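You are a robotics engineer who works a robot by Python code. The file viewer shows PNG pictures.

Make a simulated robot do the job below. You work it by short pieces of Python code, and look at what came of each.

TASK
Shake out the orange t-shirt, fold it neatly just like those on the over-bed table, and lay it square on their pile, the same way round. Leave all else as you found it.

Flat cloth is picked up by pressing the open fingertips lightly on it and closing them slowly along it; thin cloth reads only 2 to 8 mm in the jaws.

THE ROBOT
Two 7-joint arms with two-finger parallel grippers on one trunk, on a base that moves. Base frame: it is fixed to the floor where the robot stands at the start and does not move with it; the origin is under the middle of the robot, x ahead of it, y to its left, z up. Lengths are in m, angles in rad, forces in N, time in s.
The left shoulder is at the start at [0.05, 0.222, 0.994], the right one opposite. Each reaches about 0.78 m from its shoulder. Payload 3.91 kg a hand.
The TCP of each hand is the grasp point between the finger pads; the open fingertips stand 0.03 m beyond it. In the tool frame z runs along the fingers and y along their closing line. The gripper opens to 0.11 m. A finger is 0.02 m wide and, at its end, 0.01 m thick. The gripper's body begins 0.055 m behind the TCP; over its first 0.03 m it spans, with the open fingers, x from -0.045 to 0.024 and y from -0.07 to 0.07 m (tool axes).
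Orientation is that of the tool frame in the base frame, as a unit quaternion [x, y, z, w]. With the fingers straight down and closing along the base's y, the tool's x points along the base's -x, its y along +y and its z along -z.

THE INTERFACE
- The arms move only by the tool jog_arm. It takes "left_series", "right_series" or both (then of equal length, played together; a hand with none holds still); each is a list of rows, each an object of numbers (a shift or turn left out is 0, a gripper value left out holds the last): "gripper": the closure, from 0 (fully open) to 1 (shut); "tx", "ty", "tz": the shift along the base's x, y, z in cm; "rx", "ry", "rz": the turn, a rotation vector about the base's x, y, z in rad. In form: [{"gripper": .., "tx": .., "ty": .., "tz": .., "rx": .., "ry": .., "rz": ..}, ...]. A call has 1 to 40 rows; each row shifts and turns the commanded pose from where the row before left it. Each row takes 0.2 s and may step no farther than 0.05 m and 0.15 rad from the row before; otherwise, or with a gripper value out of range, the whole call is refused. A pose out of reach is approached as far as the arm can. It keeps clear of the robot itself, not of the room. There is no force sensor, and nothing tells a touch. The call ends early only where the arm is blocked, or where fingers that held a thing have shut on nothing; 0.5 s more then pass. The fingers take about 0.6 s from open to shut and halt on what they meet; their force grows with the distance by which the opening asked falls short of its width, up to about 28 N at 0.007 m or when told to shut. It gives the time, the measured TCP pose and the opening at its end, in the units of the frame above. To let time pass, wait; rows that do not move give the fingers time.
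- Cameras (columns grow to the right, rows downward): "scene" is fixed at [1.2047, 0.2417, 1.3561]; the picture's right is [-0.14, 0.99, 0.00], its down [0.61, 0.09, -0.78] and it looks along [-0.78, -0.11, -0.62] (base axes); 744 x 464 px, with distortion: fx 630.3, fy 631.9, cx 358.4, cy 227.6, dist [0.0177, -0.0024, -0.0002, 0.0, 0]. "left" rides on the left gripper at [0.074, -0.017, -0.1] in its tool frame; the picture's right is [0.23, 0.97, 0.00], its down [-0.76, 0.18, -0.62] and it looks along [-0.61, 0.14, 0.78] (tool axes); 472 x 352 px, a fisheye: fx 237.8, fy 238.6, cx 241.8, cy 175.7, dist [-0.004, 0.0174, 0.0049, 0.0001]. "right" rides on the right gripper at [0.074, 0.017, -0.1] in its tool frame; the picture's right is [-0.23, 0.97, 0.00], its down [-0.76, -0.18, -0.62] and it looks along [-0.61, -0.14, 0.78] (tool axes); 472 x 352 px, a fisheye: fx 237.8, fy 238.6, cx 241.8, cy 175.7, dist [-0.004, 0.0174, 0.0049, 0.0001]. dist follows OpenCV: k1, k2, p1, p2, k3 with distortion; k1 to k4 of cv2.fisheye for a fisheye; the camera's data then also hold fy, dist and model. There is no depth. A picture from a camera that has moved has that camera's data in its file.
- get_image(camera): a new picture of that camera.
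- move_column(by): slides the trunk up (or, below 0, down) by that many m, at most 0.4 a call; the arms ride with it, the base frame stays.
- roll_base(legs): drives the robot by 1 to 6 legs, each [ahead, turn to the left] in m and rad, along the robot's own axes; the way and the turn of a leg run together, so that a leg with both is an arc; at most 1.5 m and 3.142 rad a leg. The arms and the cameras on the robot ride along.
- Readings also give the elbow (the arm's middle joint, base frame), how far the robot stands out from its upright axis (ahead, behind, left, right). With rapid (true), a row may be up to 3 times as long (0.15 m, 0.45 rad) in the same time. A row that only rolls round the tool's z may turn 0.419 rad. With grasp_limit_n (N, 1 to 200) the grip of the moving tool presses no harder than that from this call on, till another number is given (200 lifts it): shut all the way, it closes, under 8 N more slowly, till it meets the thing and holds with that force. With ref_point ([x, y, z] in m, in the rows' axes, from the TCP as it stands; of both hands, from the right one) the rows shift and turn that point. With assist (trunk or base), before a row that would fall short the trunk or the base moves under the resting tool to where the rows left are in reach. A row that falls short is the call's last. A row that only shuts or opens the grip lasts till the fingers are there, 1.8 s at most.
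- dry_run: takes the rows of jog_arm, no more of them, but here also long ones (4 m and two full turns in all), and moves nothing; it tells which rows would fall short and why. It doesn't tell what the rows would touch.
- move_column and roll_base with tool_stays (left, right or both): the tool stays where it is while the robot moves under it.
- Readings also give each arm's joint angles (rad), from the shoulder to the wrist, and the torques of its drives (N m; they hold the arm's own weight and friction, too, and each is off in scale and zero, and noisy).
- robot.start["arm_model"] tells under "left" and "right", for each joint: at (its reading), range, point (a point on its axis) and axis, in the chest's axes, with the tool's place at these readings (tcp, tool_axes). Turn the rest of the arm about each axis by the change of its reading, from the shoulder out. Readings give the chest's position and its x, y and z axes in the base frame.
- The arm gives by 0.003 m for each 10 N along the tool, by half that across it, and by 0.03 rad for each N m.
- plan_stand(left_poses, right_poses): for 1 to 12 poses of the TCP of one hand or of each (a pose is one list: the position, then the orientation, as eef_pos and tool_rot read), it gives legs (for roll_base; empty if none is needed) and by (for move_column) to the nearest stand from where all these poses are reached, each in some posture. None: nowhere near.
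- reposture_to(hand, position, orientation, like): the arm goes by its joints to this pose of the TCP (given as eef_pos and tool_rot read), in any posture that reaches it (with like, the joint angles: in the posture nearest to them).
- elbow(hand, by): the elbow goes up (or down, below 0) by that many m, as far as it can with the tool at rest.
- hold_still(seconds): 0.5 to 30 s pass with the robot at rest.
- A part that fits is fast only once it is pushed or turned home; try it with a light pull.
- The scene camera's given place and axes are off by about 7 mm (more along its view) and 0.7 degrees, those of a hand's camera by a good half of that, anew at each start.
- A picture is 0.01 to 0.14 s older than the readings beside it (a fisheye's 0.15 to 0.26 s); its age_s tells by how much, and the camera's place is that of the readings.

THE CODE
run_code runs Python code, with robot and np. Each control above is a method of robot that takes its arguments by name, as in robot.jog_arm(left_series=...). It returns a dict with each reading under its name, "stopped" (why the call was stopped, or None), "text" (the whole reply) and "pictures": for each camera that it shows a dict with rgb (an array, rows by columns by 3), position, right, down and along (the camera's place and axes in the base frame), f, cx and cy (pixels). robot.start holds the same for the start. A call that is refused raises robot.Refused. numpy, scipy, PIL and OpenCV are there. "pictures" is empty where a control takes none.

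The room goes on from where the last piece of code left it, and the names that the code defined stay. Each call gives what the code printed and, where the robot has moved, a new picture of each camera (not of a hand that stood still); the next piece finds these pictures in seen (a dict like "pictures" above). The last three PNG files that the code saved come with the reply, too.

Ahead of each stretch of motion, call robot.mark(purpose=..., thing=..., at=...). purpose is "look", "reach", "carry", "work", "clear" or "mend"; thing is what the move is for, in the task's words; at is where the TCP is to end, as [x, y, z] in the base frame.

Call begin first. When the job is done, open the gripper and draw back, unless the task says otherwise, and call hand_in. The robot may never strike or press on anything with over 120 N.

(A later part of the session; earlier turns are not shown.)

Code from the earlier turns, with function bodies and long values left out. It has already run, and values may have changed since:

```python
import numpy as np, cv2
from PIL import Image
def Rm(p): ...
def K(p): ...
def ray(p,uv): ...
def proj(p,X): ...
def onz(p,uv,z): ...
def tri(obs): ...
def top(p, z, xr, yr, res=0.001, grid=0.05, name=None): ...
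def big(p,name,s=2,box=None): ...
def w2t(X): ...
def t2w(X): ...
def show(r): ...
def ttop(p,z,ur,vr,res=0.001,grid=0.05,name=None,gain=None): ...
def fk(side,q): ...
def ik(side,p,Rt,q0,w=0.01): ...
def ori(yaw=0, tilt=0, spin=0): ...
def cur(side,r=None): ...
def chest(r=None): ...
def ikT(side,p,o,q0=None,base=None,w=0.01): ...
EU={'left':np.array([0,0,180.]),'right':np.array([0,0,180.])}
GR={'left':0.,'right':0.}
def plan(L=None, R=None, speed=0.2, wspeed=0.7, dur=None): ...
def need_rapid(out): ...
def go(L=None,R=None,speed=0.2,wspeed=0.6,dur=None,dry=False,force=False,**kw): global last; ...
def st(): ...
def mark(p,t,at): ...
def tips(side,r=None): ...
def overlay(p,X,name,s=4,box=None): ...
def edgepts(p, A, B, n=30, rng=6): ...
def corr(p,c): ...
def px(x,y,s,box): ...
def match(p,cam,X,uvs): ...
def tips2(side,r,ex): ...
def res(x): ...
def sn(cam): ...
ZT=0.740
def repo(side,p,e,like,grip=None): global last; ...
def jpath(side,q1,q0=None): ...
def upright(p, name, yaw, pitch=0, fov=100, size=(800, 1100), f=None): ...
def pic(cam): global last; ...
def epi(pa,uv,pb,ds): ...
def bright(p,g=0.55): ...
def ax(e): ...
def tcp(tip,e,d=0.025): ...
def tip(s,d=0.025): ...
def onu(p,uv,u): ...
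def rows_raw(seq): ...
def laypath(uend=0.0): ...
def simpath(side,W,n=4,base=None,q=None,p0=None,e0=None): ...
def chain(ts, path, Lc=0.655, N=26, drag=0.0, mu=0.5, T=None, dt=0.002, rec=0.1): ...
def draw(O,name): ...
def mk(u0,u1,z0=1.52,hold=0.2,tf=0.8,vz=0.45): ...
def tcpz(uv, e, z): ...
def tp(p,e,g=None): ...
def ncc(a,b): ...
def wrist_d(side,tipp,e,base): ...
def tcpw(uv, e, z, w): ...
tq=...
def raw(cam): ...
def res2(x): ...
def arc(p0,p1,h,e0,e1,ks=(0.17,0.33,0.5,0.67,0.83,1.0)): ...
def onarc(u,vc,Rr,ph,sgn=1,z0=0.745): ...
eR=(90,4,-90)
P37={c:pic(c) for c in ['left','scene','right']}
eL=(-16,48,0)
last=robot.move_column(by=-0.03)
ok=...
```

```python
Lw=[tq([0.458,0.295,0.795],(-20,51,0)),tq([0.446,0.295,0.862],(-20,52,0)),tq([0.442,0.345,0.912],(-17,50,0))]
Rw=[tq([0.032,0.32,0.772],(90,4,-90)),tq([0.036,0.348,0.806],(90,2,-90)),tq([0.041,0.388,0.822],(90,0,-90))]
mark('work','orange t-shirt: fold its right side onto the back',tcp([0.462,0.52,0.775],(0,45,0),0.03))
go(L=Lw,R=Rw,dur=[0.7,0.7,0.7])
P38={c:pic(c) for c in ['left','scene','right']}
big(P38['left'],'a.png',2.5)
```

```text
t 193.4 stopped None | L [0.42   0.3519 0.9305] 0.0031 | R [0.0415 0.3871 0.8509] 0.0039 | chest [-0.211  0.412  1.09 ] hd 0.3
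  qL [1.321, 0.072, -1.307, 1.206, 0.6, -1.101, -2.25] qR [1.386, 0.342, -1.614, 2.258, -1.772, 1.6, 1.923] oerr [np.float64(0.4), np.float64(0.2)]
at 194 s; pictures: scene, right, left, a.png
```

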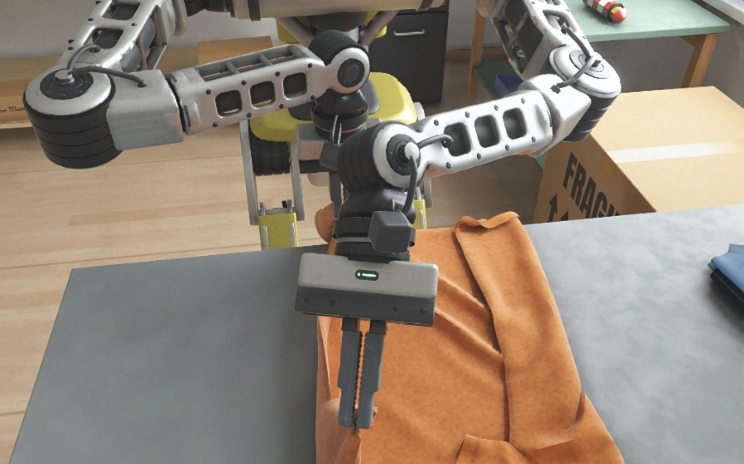

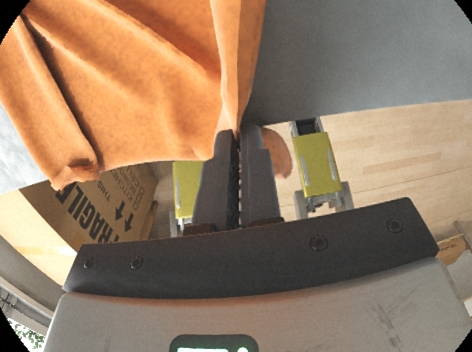

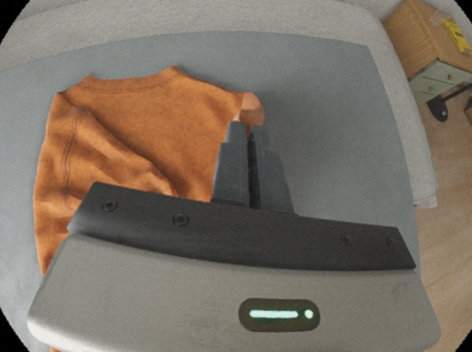

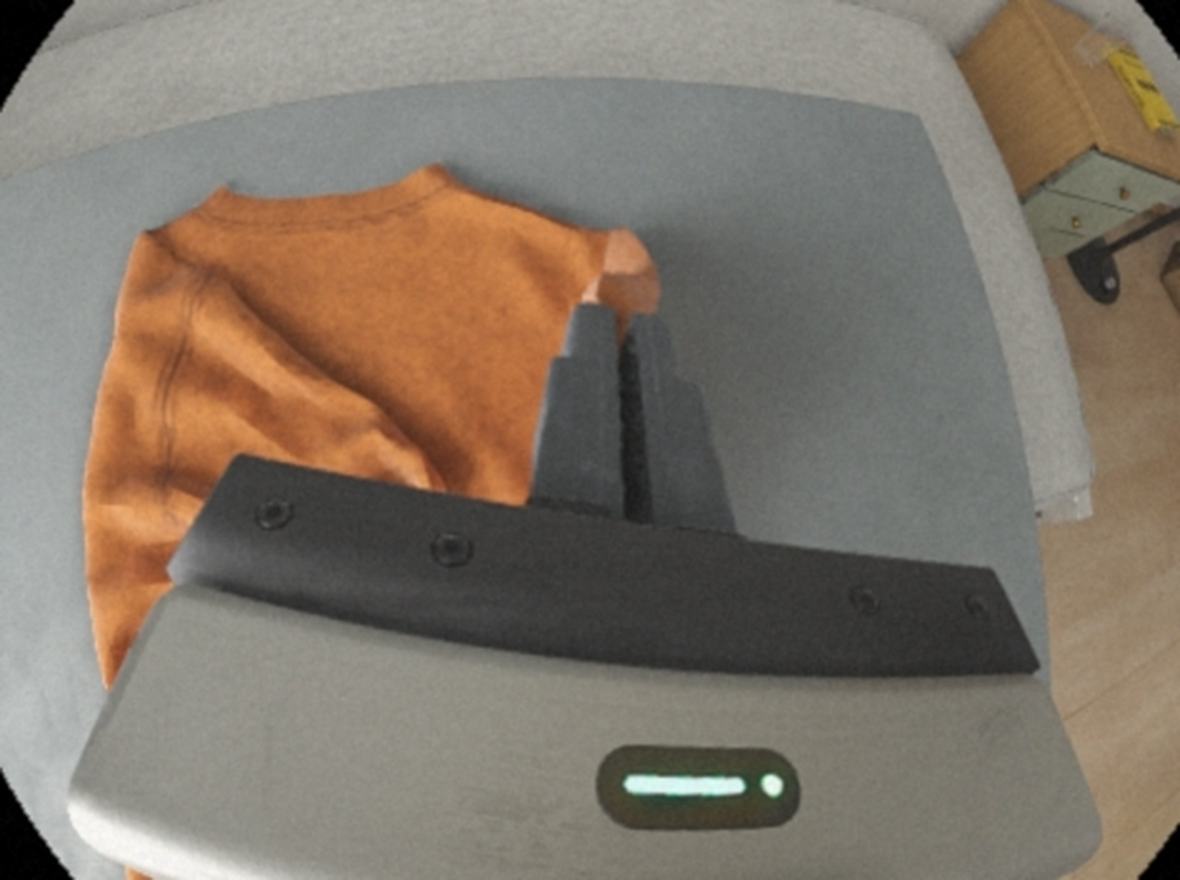

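```python
st()
import inspect
ps=pic('scene'); pl=pic('left'); pr=pic('right')
big(ps,'s.png',2); big(pl,'l.png',2); big(pr,'r.png',2)
```

```text
t 193.4 stopped None | L [0.42   0.3519 0.9305] 0.0031 | R [0.0415 0.3871 0.8509] 0.0039 | chest [-0.211  0.412  1.09 ] hd 0.3
  qL [1.321, 0.072, -1.307, 1.206, 0.6, -1.101, -2.25] qR [1.386, 0.342, -1.614, 2.258, -1.772, 1.6, 1.923] oerr [np.float64(0.4), np.float64(0.2)]
at 194 s; pictures: s.png, l.png, r.png
```

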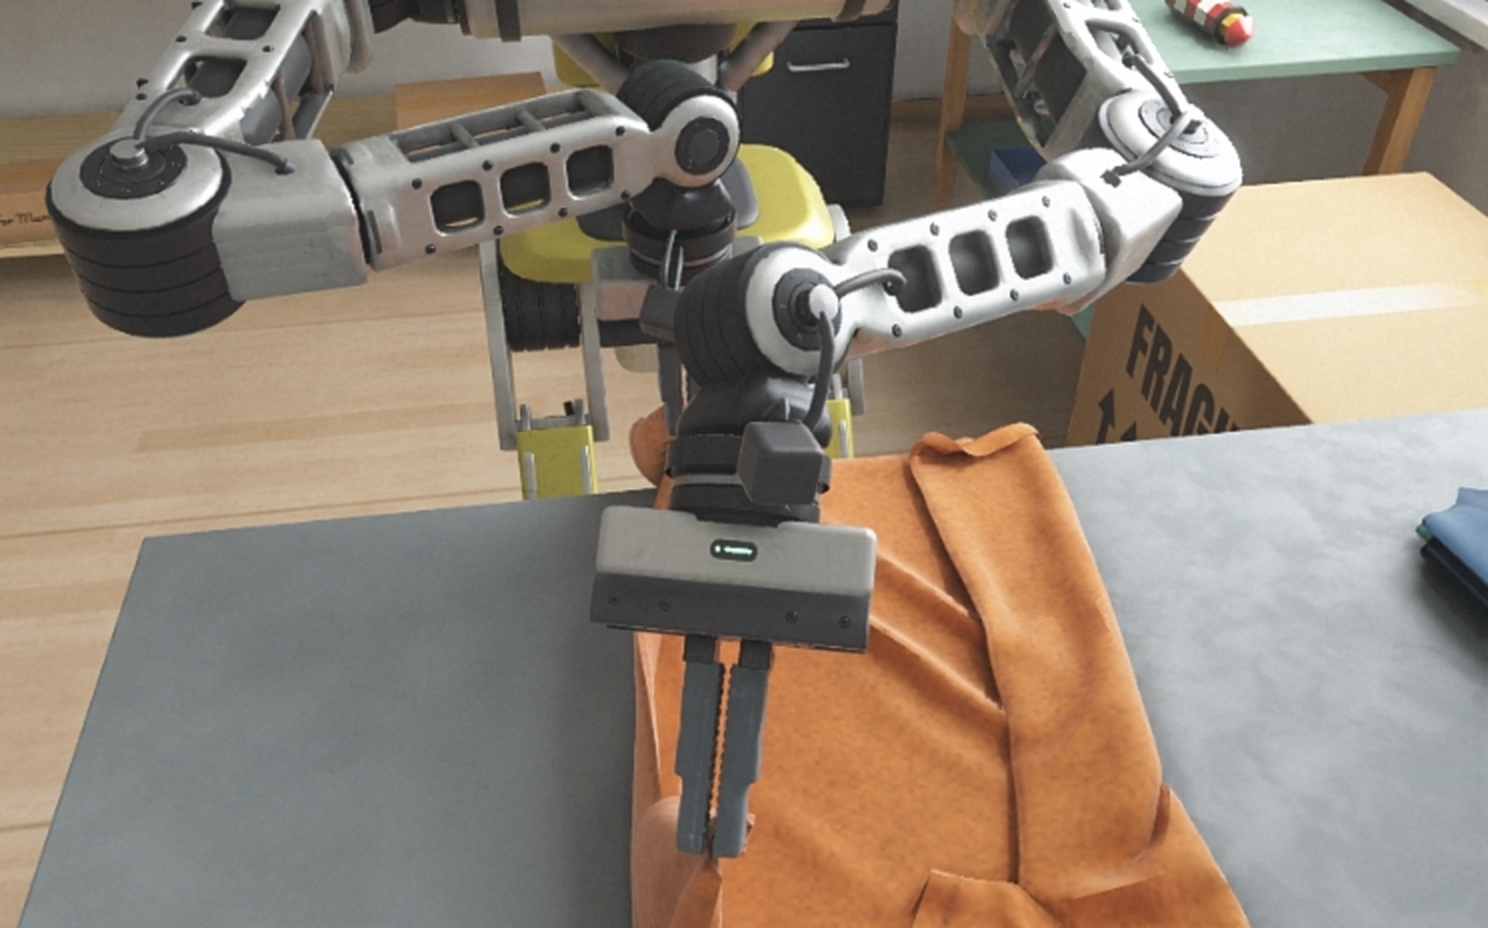

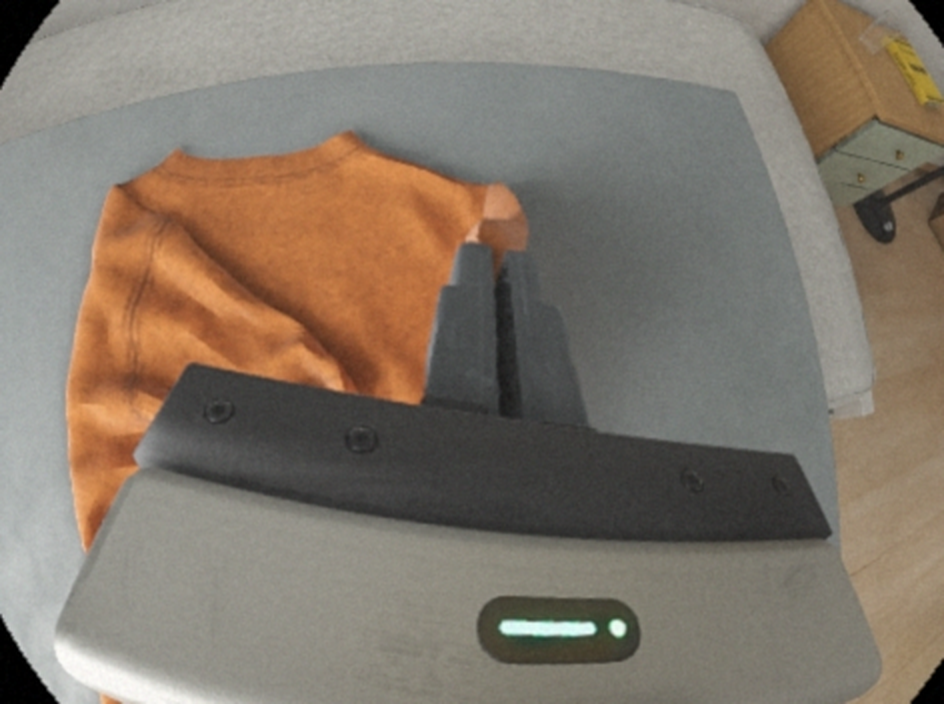

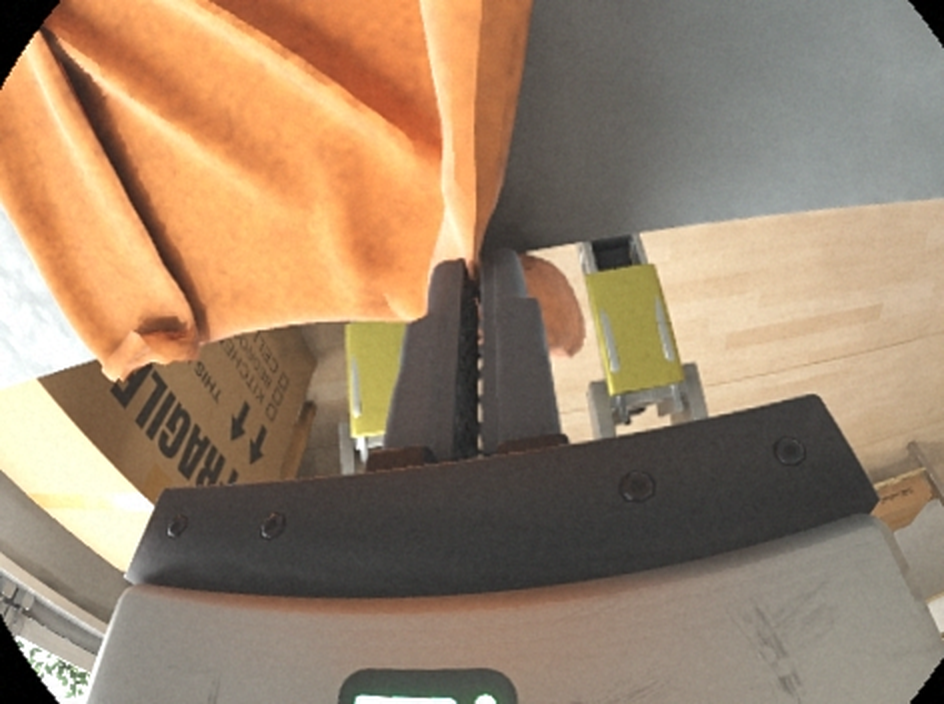

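```python
print(EU,GR)
L=[tq((0.448,0.42,0.882),(-10,48,0)),tq((0.455,0.475,0.83),(-4,46,0)),tq((0.460,0.505,0.785),(0,45,0))]
R=[tq((0.044,0.42,0.812),(90,-6,-90)),tq((0.047,0.448,0.795),(90,-12,-90)),tq((0.05,0.466,0.772),(90,-18,-90))]
go(L=L,R=R,dur=[0.8,0.7,0.7],dry=True)
print([k for k in last.keys()])
```

```text
{'left': array([-17.,  50.,   0.]), 'right': array([ 90.,   0., -90.])} {'left': 1.0, 'right': 1.0}
rows 11 max step 2.3 0.04 every row is in reach
['stopped', 'text', 'time', 'left_eef_pos', 'left_tool_rot', 'left_width', 'left_joint angles', 'left_joint torques', 'left_elbow', 'right_eef_pos', 'right_tool_rot', 'right_width', 'right_joint angles', 'right_joint torques', 'right_elbow', "left joints allow a turn about the tool's z of", "right joints allow a turn about the tool's z of", 'trunk travel left (down, up)', 'robot x, y, heading', 'stands out', 'chest position', 'chest axes', 'pictures']
at 194 s; pictures: scene
```

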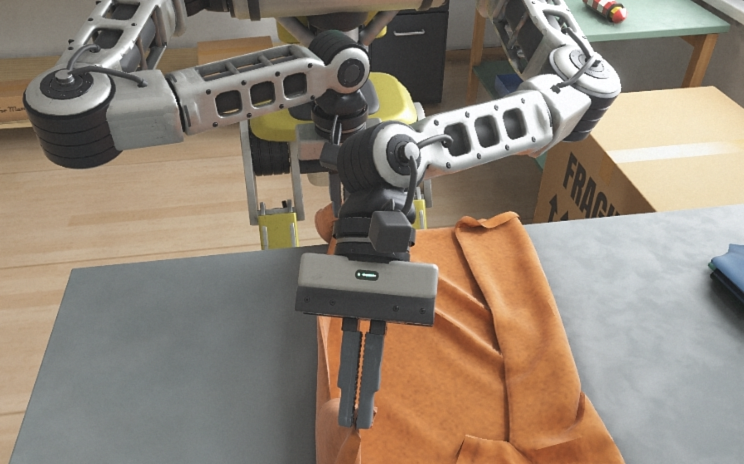

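```python
mark('work','orange t-shirt (right side fold)',L[-1][0])
go(L=L,R=R,dur=[0.8,0.7,0.7])
print(w2t(last['left_elbow']),w2t(last['right_elbow']))
ps=pic('scene'); pl=pic('left'); pr=pic('right')
big(ps,'s.png',2); big(pl,'l.png',2); big(pr,'r.png',2)
```

```text
t 197.0 stopped None | L [0.4383 0.505  0.806 ] 0.0031 | R [0.0496 0.4754 0.8003] 0.0039 | chest [-0.211  0.412  1.09 ] hd 0.4
  qL [1.122, 0.314, -1.332, 1.203, 0.469, -1.026, -2.072] qR [1.342, -0.161, -1.763, 1.693, -1.714, 1.749, 1.894] oerr [np.float64(0.3), np.float64(0.3)]
[0.10096424 0.7088859  0.969     ] [0.12126421 0.2580368  1.021     ]
at 197 s; pictures: scene, right, left, s.png, l.png, r.png
```

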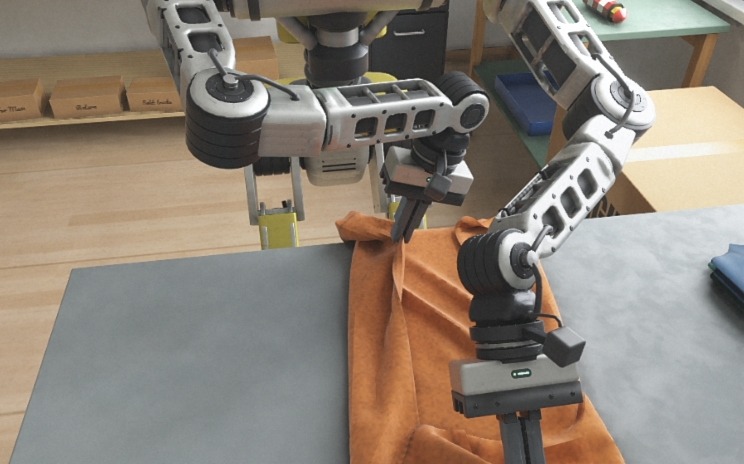

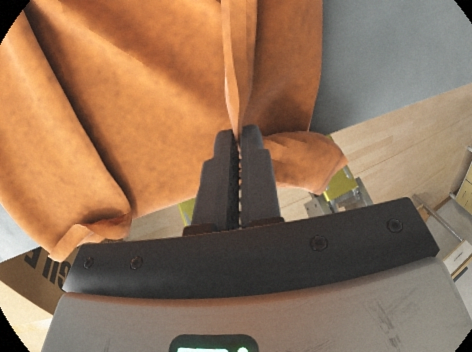

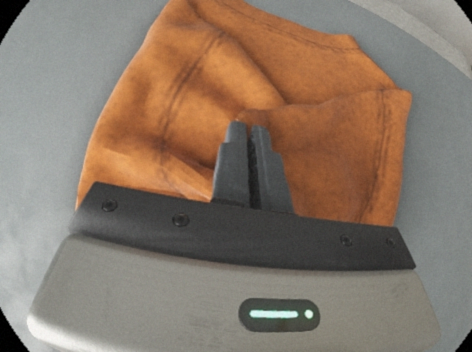

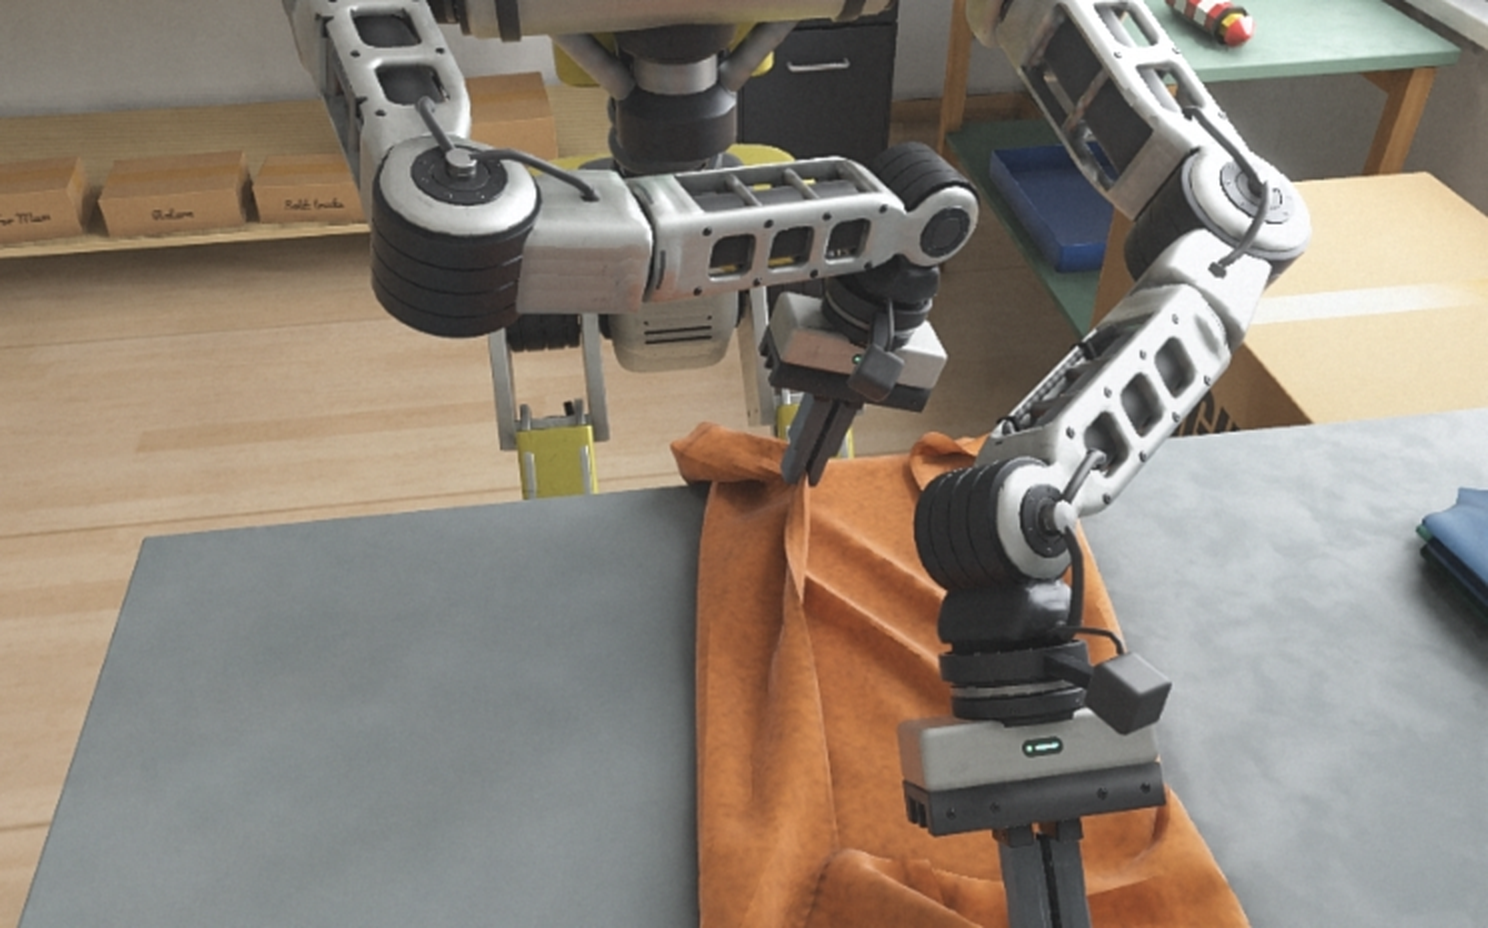

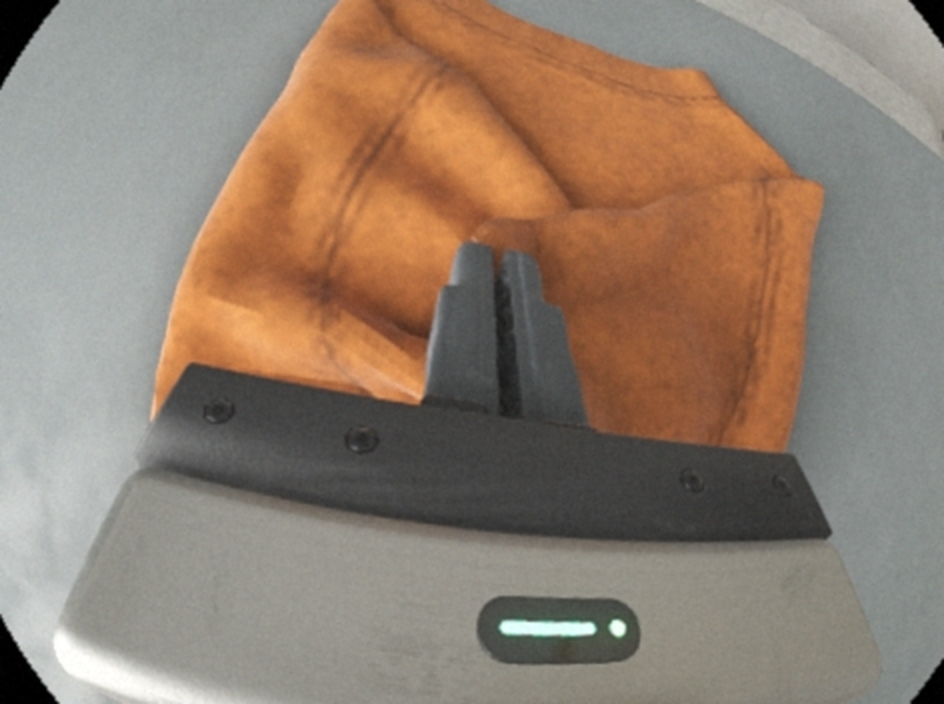

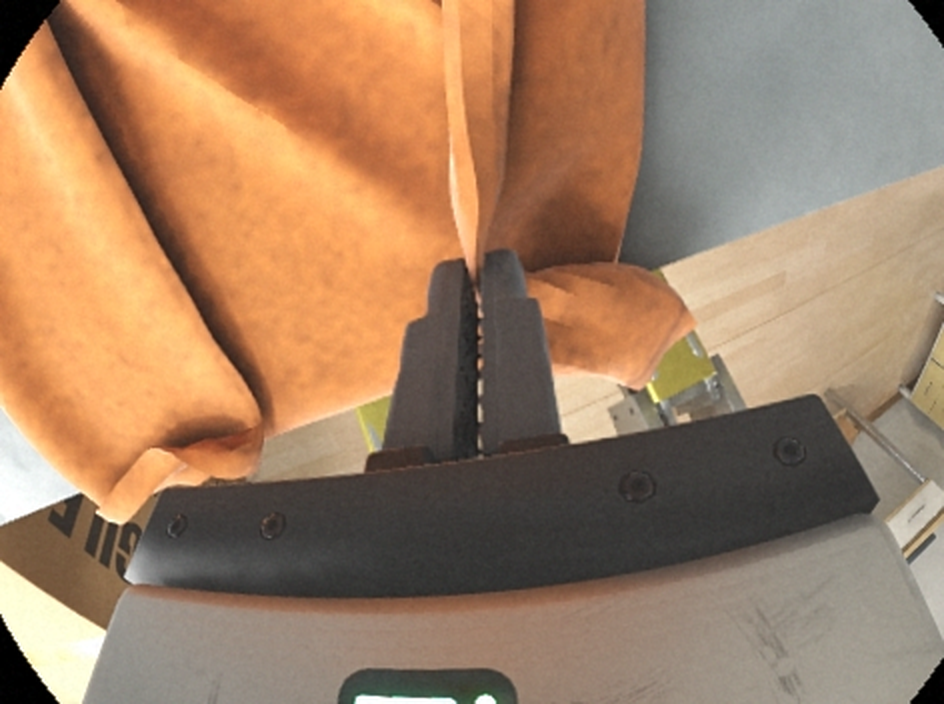

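```python
big(ps,'a.png',6,(310,190,450,320))
a=ttop(ps,0.748,(-0.15,0.45),(0.25,0.75),res=0.0007)
b=ttop(pl,0.748,(0.2,0.72),(0.25,0.75),res=0.0007,name='b.png')
c=ttop(pr,0.748,(-0.15,0.45),(0.25,0.75),res=0.0007)
Image.fromarray(np.hstack([a,c])).save('c.png')
```

```text
at 197 s; pictures: a.png, b.png, c.png
```

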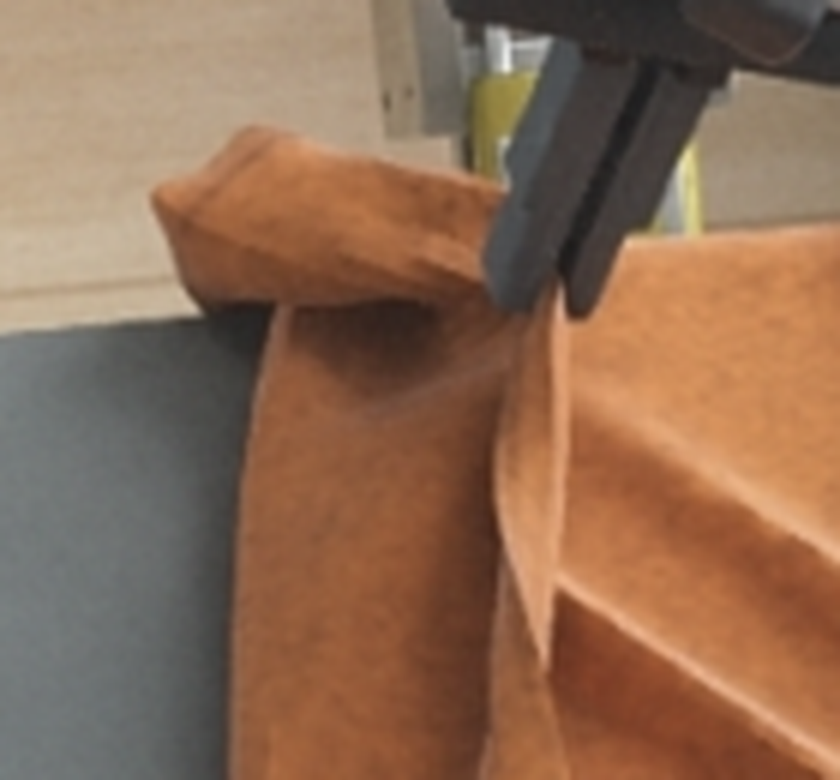

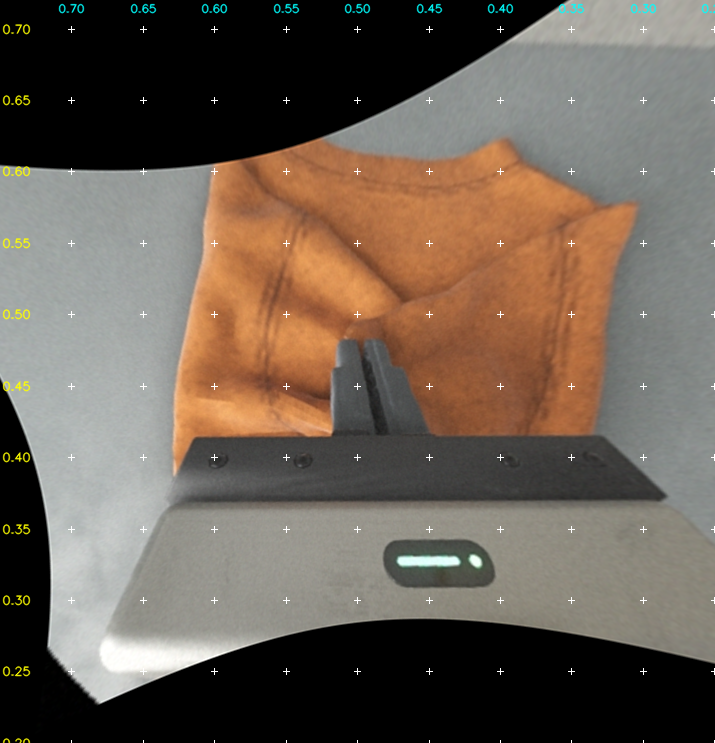

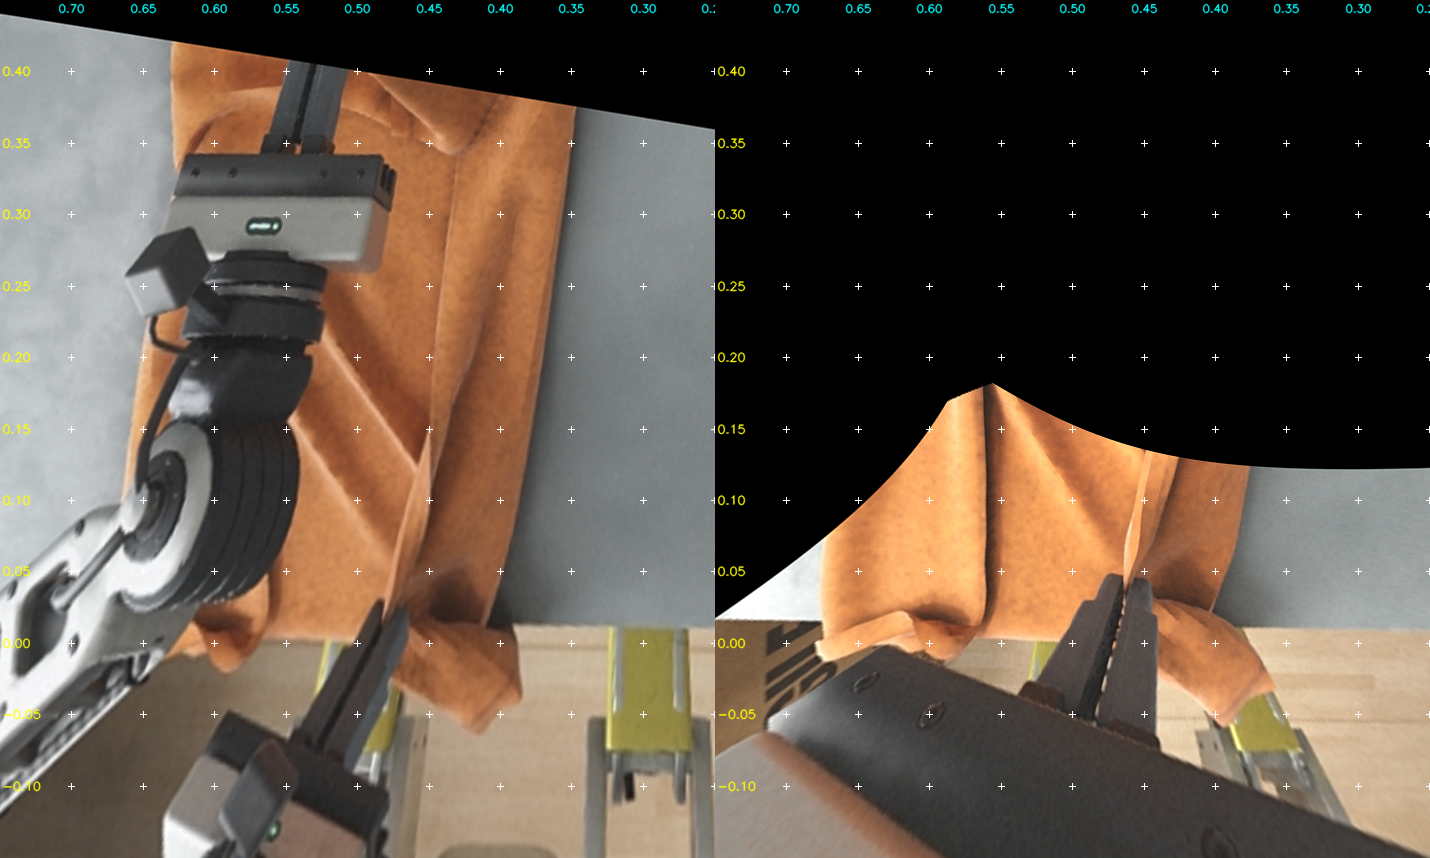

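```python
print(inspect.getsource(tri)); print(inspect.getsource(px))
box=(310,190,450,320)
big(pr,'a.png',7,(230,100,380,230))
for n,a_,b_ in [('A',(152,192),(697,325)),('B',(255,127),(643,388)),('C',(205,308),(640,268))]:
    r=tri([(ps,px(*a_,6,box)),(pr,px(*b_,2))])
    print(n,r, w2t(r[0]) if isinstance(r,tuple) else w2t(r))
```

```text
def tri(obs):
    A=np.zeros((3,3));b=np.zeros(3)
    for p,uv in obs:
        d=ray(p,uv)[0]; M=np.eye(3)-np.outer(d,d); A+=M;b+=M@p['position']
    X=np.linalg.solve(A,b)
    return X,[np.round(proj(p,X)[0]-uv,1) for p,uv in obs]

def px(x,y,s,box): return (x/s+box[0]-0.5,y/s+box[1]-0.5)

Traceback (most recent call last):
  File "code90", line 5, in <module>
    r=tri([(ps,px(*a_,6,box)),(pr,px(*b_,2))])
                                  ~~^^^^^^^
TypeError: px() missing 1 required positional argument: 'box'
at 197 s; pictures: a.png
```

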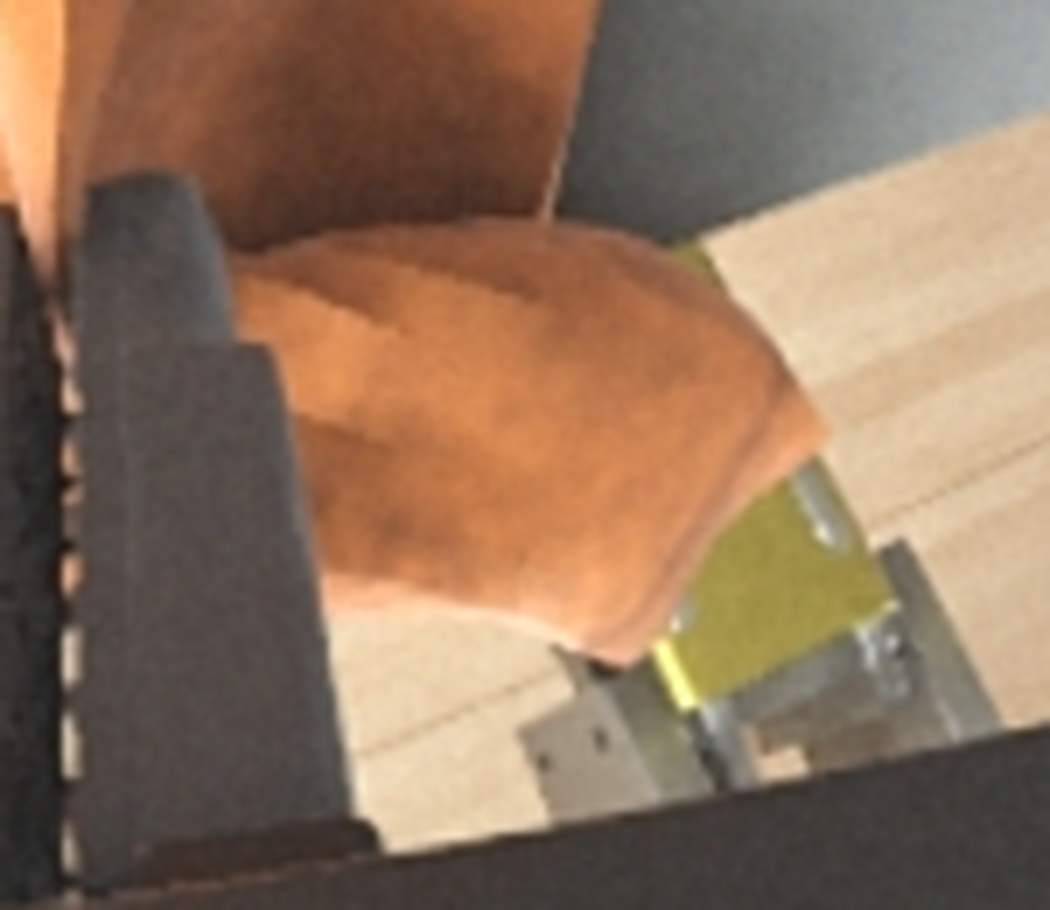

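```python
box2=(230,100,380,230)
for n,a_,b_ in [('A',(152,192),(830,435)),('B',(255,127),(625,668)),('C',(205,308),(620,228)),('D',(490,180),(325,605))]:
    r=tri([(ps,px(*a_,6,box)),(pr,px(*b_,7,box2))])
    print(n,np.round(w2t(r[0]),3),r[1])
```

```text
A [-0.003  0.381  0.776] [array([-0.,  0.]), array([0., 0.])]
B [-0.027  0.411  0.775] [array([0. , 0.1]), array([0.1, 0.1])]
C [0.016 0.393 0.75 ] [array([0.7, 1.2]), array([1.8, 1.7])]
D [0.032 0.458 0.8  ] [array([-1.1, -2.1]), array([-4. , -4.2])]
at 197 s; pictures: none, as the robot has not moved
```

```python
L=[tq((0.456,0.530,0.785),(0,45,0)),tq((0.452,0.548,0.774),(0,45,0))]
R=[tq((0.047,0.474,0.768),(90,-20,-90)),tq((0.045,0.479,0.763),(90,-20,-90))]
mark('work','orange t-shirt (right side fold)',L[-1][0])
go(L=L,R=R,dur=[0.6,0.6])
ps=pic('scene'); pl=pic('left'); pr=pic('right')
a=ttop(ps,0.748,(-0.1,0.45),(0.25,0.75),res=0.0008)
b=ttop(pl,0.748,(0.17,0.72),(0.25,0.75),res=0.0008)
Image.fromarray(np.hstack([a[:min(len(a),len(b))],b[:min(len(a),len(b))]])).save('c.png')
```

```text
t 198.8 stopped None | L [0.4306 0.5473 0.7959] 0.0031 | R [0.045  0.4891 0.7917] 0.0039 | chest [-0.211  0.412  1.09 ] hd 0.4
  qL [1.091, 0.435, -1.326, 1.285, 0.492, -0.99, -2.096] qR [1.325, -0.229, -1.785, 1.614, -1.714, 1.758, 1.892] oerr [np.float64(0.4), np.float64(0.3)]
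at 199 s; pictures: scene, right, left, c.png
```

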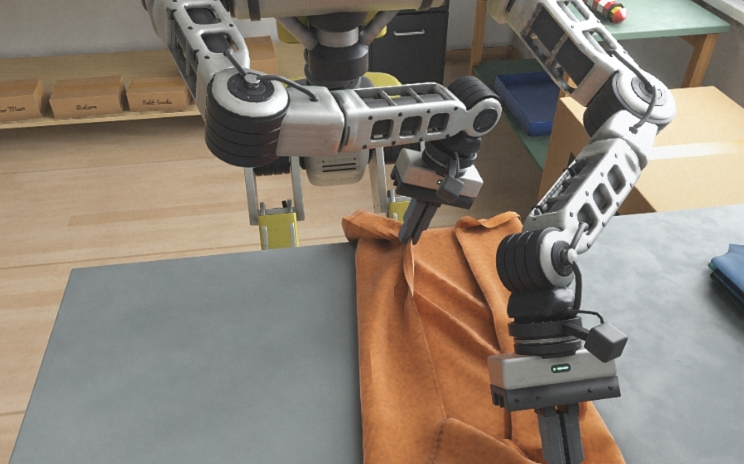

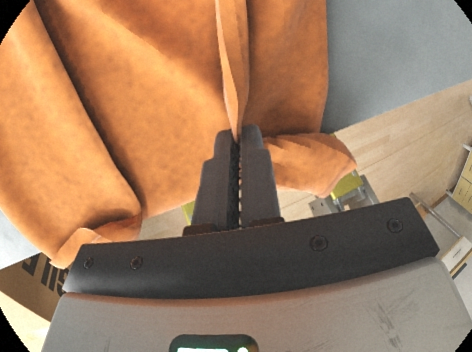

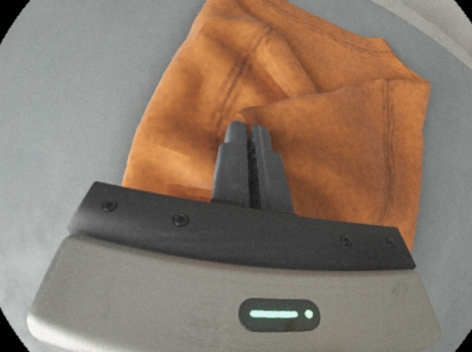

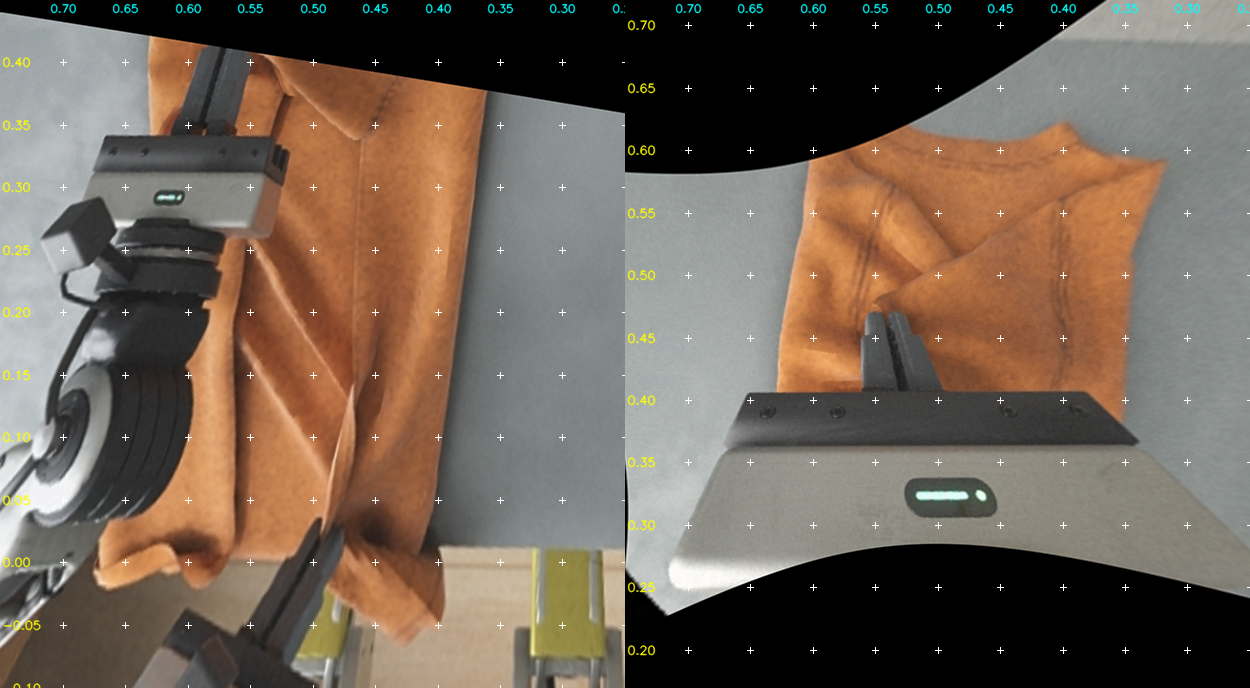

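```python
L=[tq((0.452,0.548,0.773),(0,45,0),0.72),tq((0.450,0.556,0.790),(0,44,0),0.66),tq((0.43,0.565,0.85),(0,42,4),0.66),tq((0.38,0.58,0.89),(0,38,8),0.66)]
R=[tq((0.045,0.481,0.762),(90,-14,-90),0.72),tq((0.055,0.505,0.760),(90,-5,-90),0.66),tq((0.07,0.530,0.760),(90,0,-90),0.66),tq((0.075,0.515,0.82),(90,0,-90),0.66)]
if go(L=L,R=R,dur=[0.8,0.5,0.5,0.6],dry=True) is False: pass
print(wrist_d('left',(-0.03,0.62,0.72),(0,0,0),(-0.211,0.412,0.4,1.09)) if True else '')
for s in ('left','right'): print([np.round(j['range'],2).tolist() for j in robot.start['arm_model'][s]['joints']] if 'joints' in robot.start['arm_model'][s] else robot.start['arm_model'][s])
```

```text
rows 12 max step 2.8 0.07 every row is in reach
0.2
{'at': [-0.09774, 2.14065, 0.4852, 1.91463, 2.22809, -1.67552, 0.55152], 'range': [[-1.15192, 2.96706], [-0.40143, 2.56563], [-2.56563, 2.56563], [0.03491, 2.51327], [-2.86234, 2.86234], [-2.00713, 2.00713], [-3.00197, 3.00197]], 'point': [[0.05, 0.1578, 0.0], [0.05, 0.2222, 0.0], [0.0547, 0.2974, 0.0479], [0.084, 0.4678, 0.1659], [0.1693, 0.4339, 0.1878], [0.3352, 0.332, 0.2085], [0.3353, 0.332, 0.1535]], 'axis': [[0.0, -1.0, 0.0], [0.9952, 0.0, -0.0975], [-0.0526, -0.842, -0.537], [0.3915, 0.4773, -0.7867], [-0.8472, 0.5207, -0.1057], [-0.5236, -0.852, -0.0009], [-0.0015, -0.0002, 1.0]], 'slides': [False, False, False, False, False, False, False], 'tcp': [0.3355, 0.332, 0.0185], 'tool_axes': [[-1.0, -0.0004, -0.0015], [-0.0004, 1.0, 0.0002], [0.0015, 0.0002, -1.0]]}
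{'at': [1.82387, 0.38676, -1.58074, 1.44531, -1.34809, 1.68442, -2.07345], 'range': [[-1.15192, 2.96706], [-0.40143, 2.56563], [-2.56563, 2.56563], [0.03491, 2.51327], [-2.86234, 2.86234], [-2.00713, 2.00713], [-3.00197, 3.00197]], 'point': [[0.05, -0.1578, 0.0], [0.05, -0.2222, 0.0], [0.1301, -0.2559, 0.0207], [0.3242, -0.316, 0.0707], [0.385, -0.2455, 0.0855], [0.4785, -0.0748, 0.1077], [0.4784, -0.0748, 0.0527]], 'axis': [[0.0, -1.0, 0.0], [0.2503, 0.0, -0.9682], [0.8966, -0.3772, 0.2318], [-0.2467, 0.0092, 0.9691], [0.4771, 0.8716, 0.1132], [-0.8772, 0.4801, 0.0001], [-0.0001, -0.0001, -1.0]], 'slides': [False, False, False, False, False, False, False], 'tcp': [0.4784, -0.0748, -0.0823], 'tool_axes': [[-1.0, -0.0018, 0.0001], [-0.0018, 1.0, -0.0001], [-0.0001, -0.0001, -1.0]]}
at 199 s; pictures: scene
```

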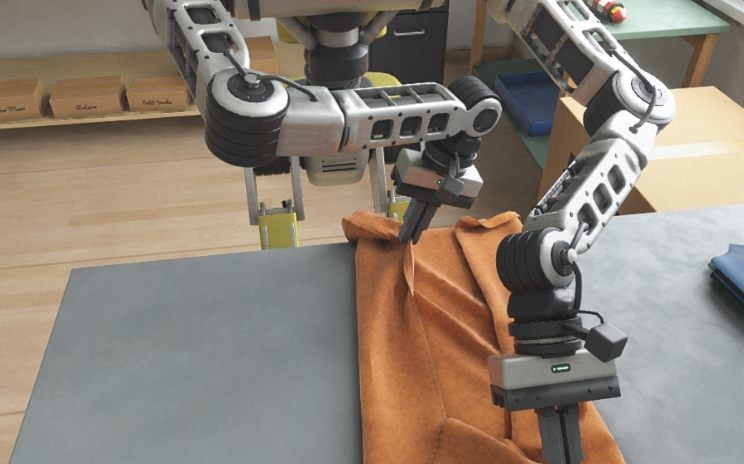

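```python
mark('clear','orange t-shirt',L[-1][0])
go(L=L,R=R,dur=[0.8,0.5,0.5,0.6])
ps=pic('scene'); pl=pic('left'); pr=pic('right')
a=ttop(ps,0.748,(-0.1,0.45),(0.25,0.75),res=0.0008)
b=ttop(pl,0.748,(0.17,0.72),(0.25,0.75),res=0.0008)
Image.fromarray(np.hstack([a[:min(len(a),len(b))],b[:min(len(a),len(b))]])).save('c.png')
big(ps,'a.png',4,(310,180,560,340)); big(pr,'r.png',2)
```

```text
t 201.8 stopped None | L [0.3617 0.581  0.9137] 0.0381 | R [0.0752 0.5148 0.8497] 0.0378 | chest [-0.211  0.412  1.09 ] hd 0.4
  qL [1.218, 0.668, -1.187, 1.73, 0.768, -1.388, -2.025] qR [1.391, -0.068, -1.593, 1.761, -1.749, 1.592, 1.827] oerr [np.float64(0.2), np.float64(0.2)]
at 202 s; pictures: scene, right, left, c.png, a.png, r.png
```

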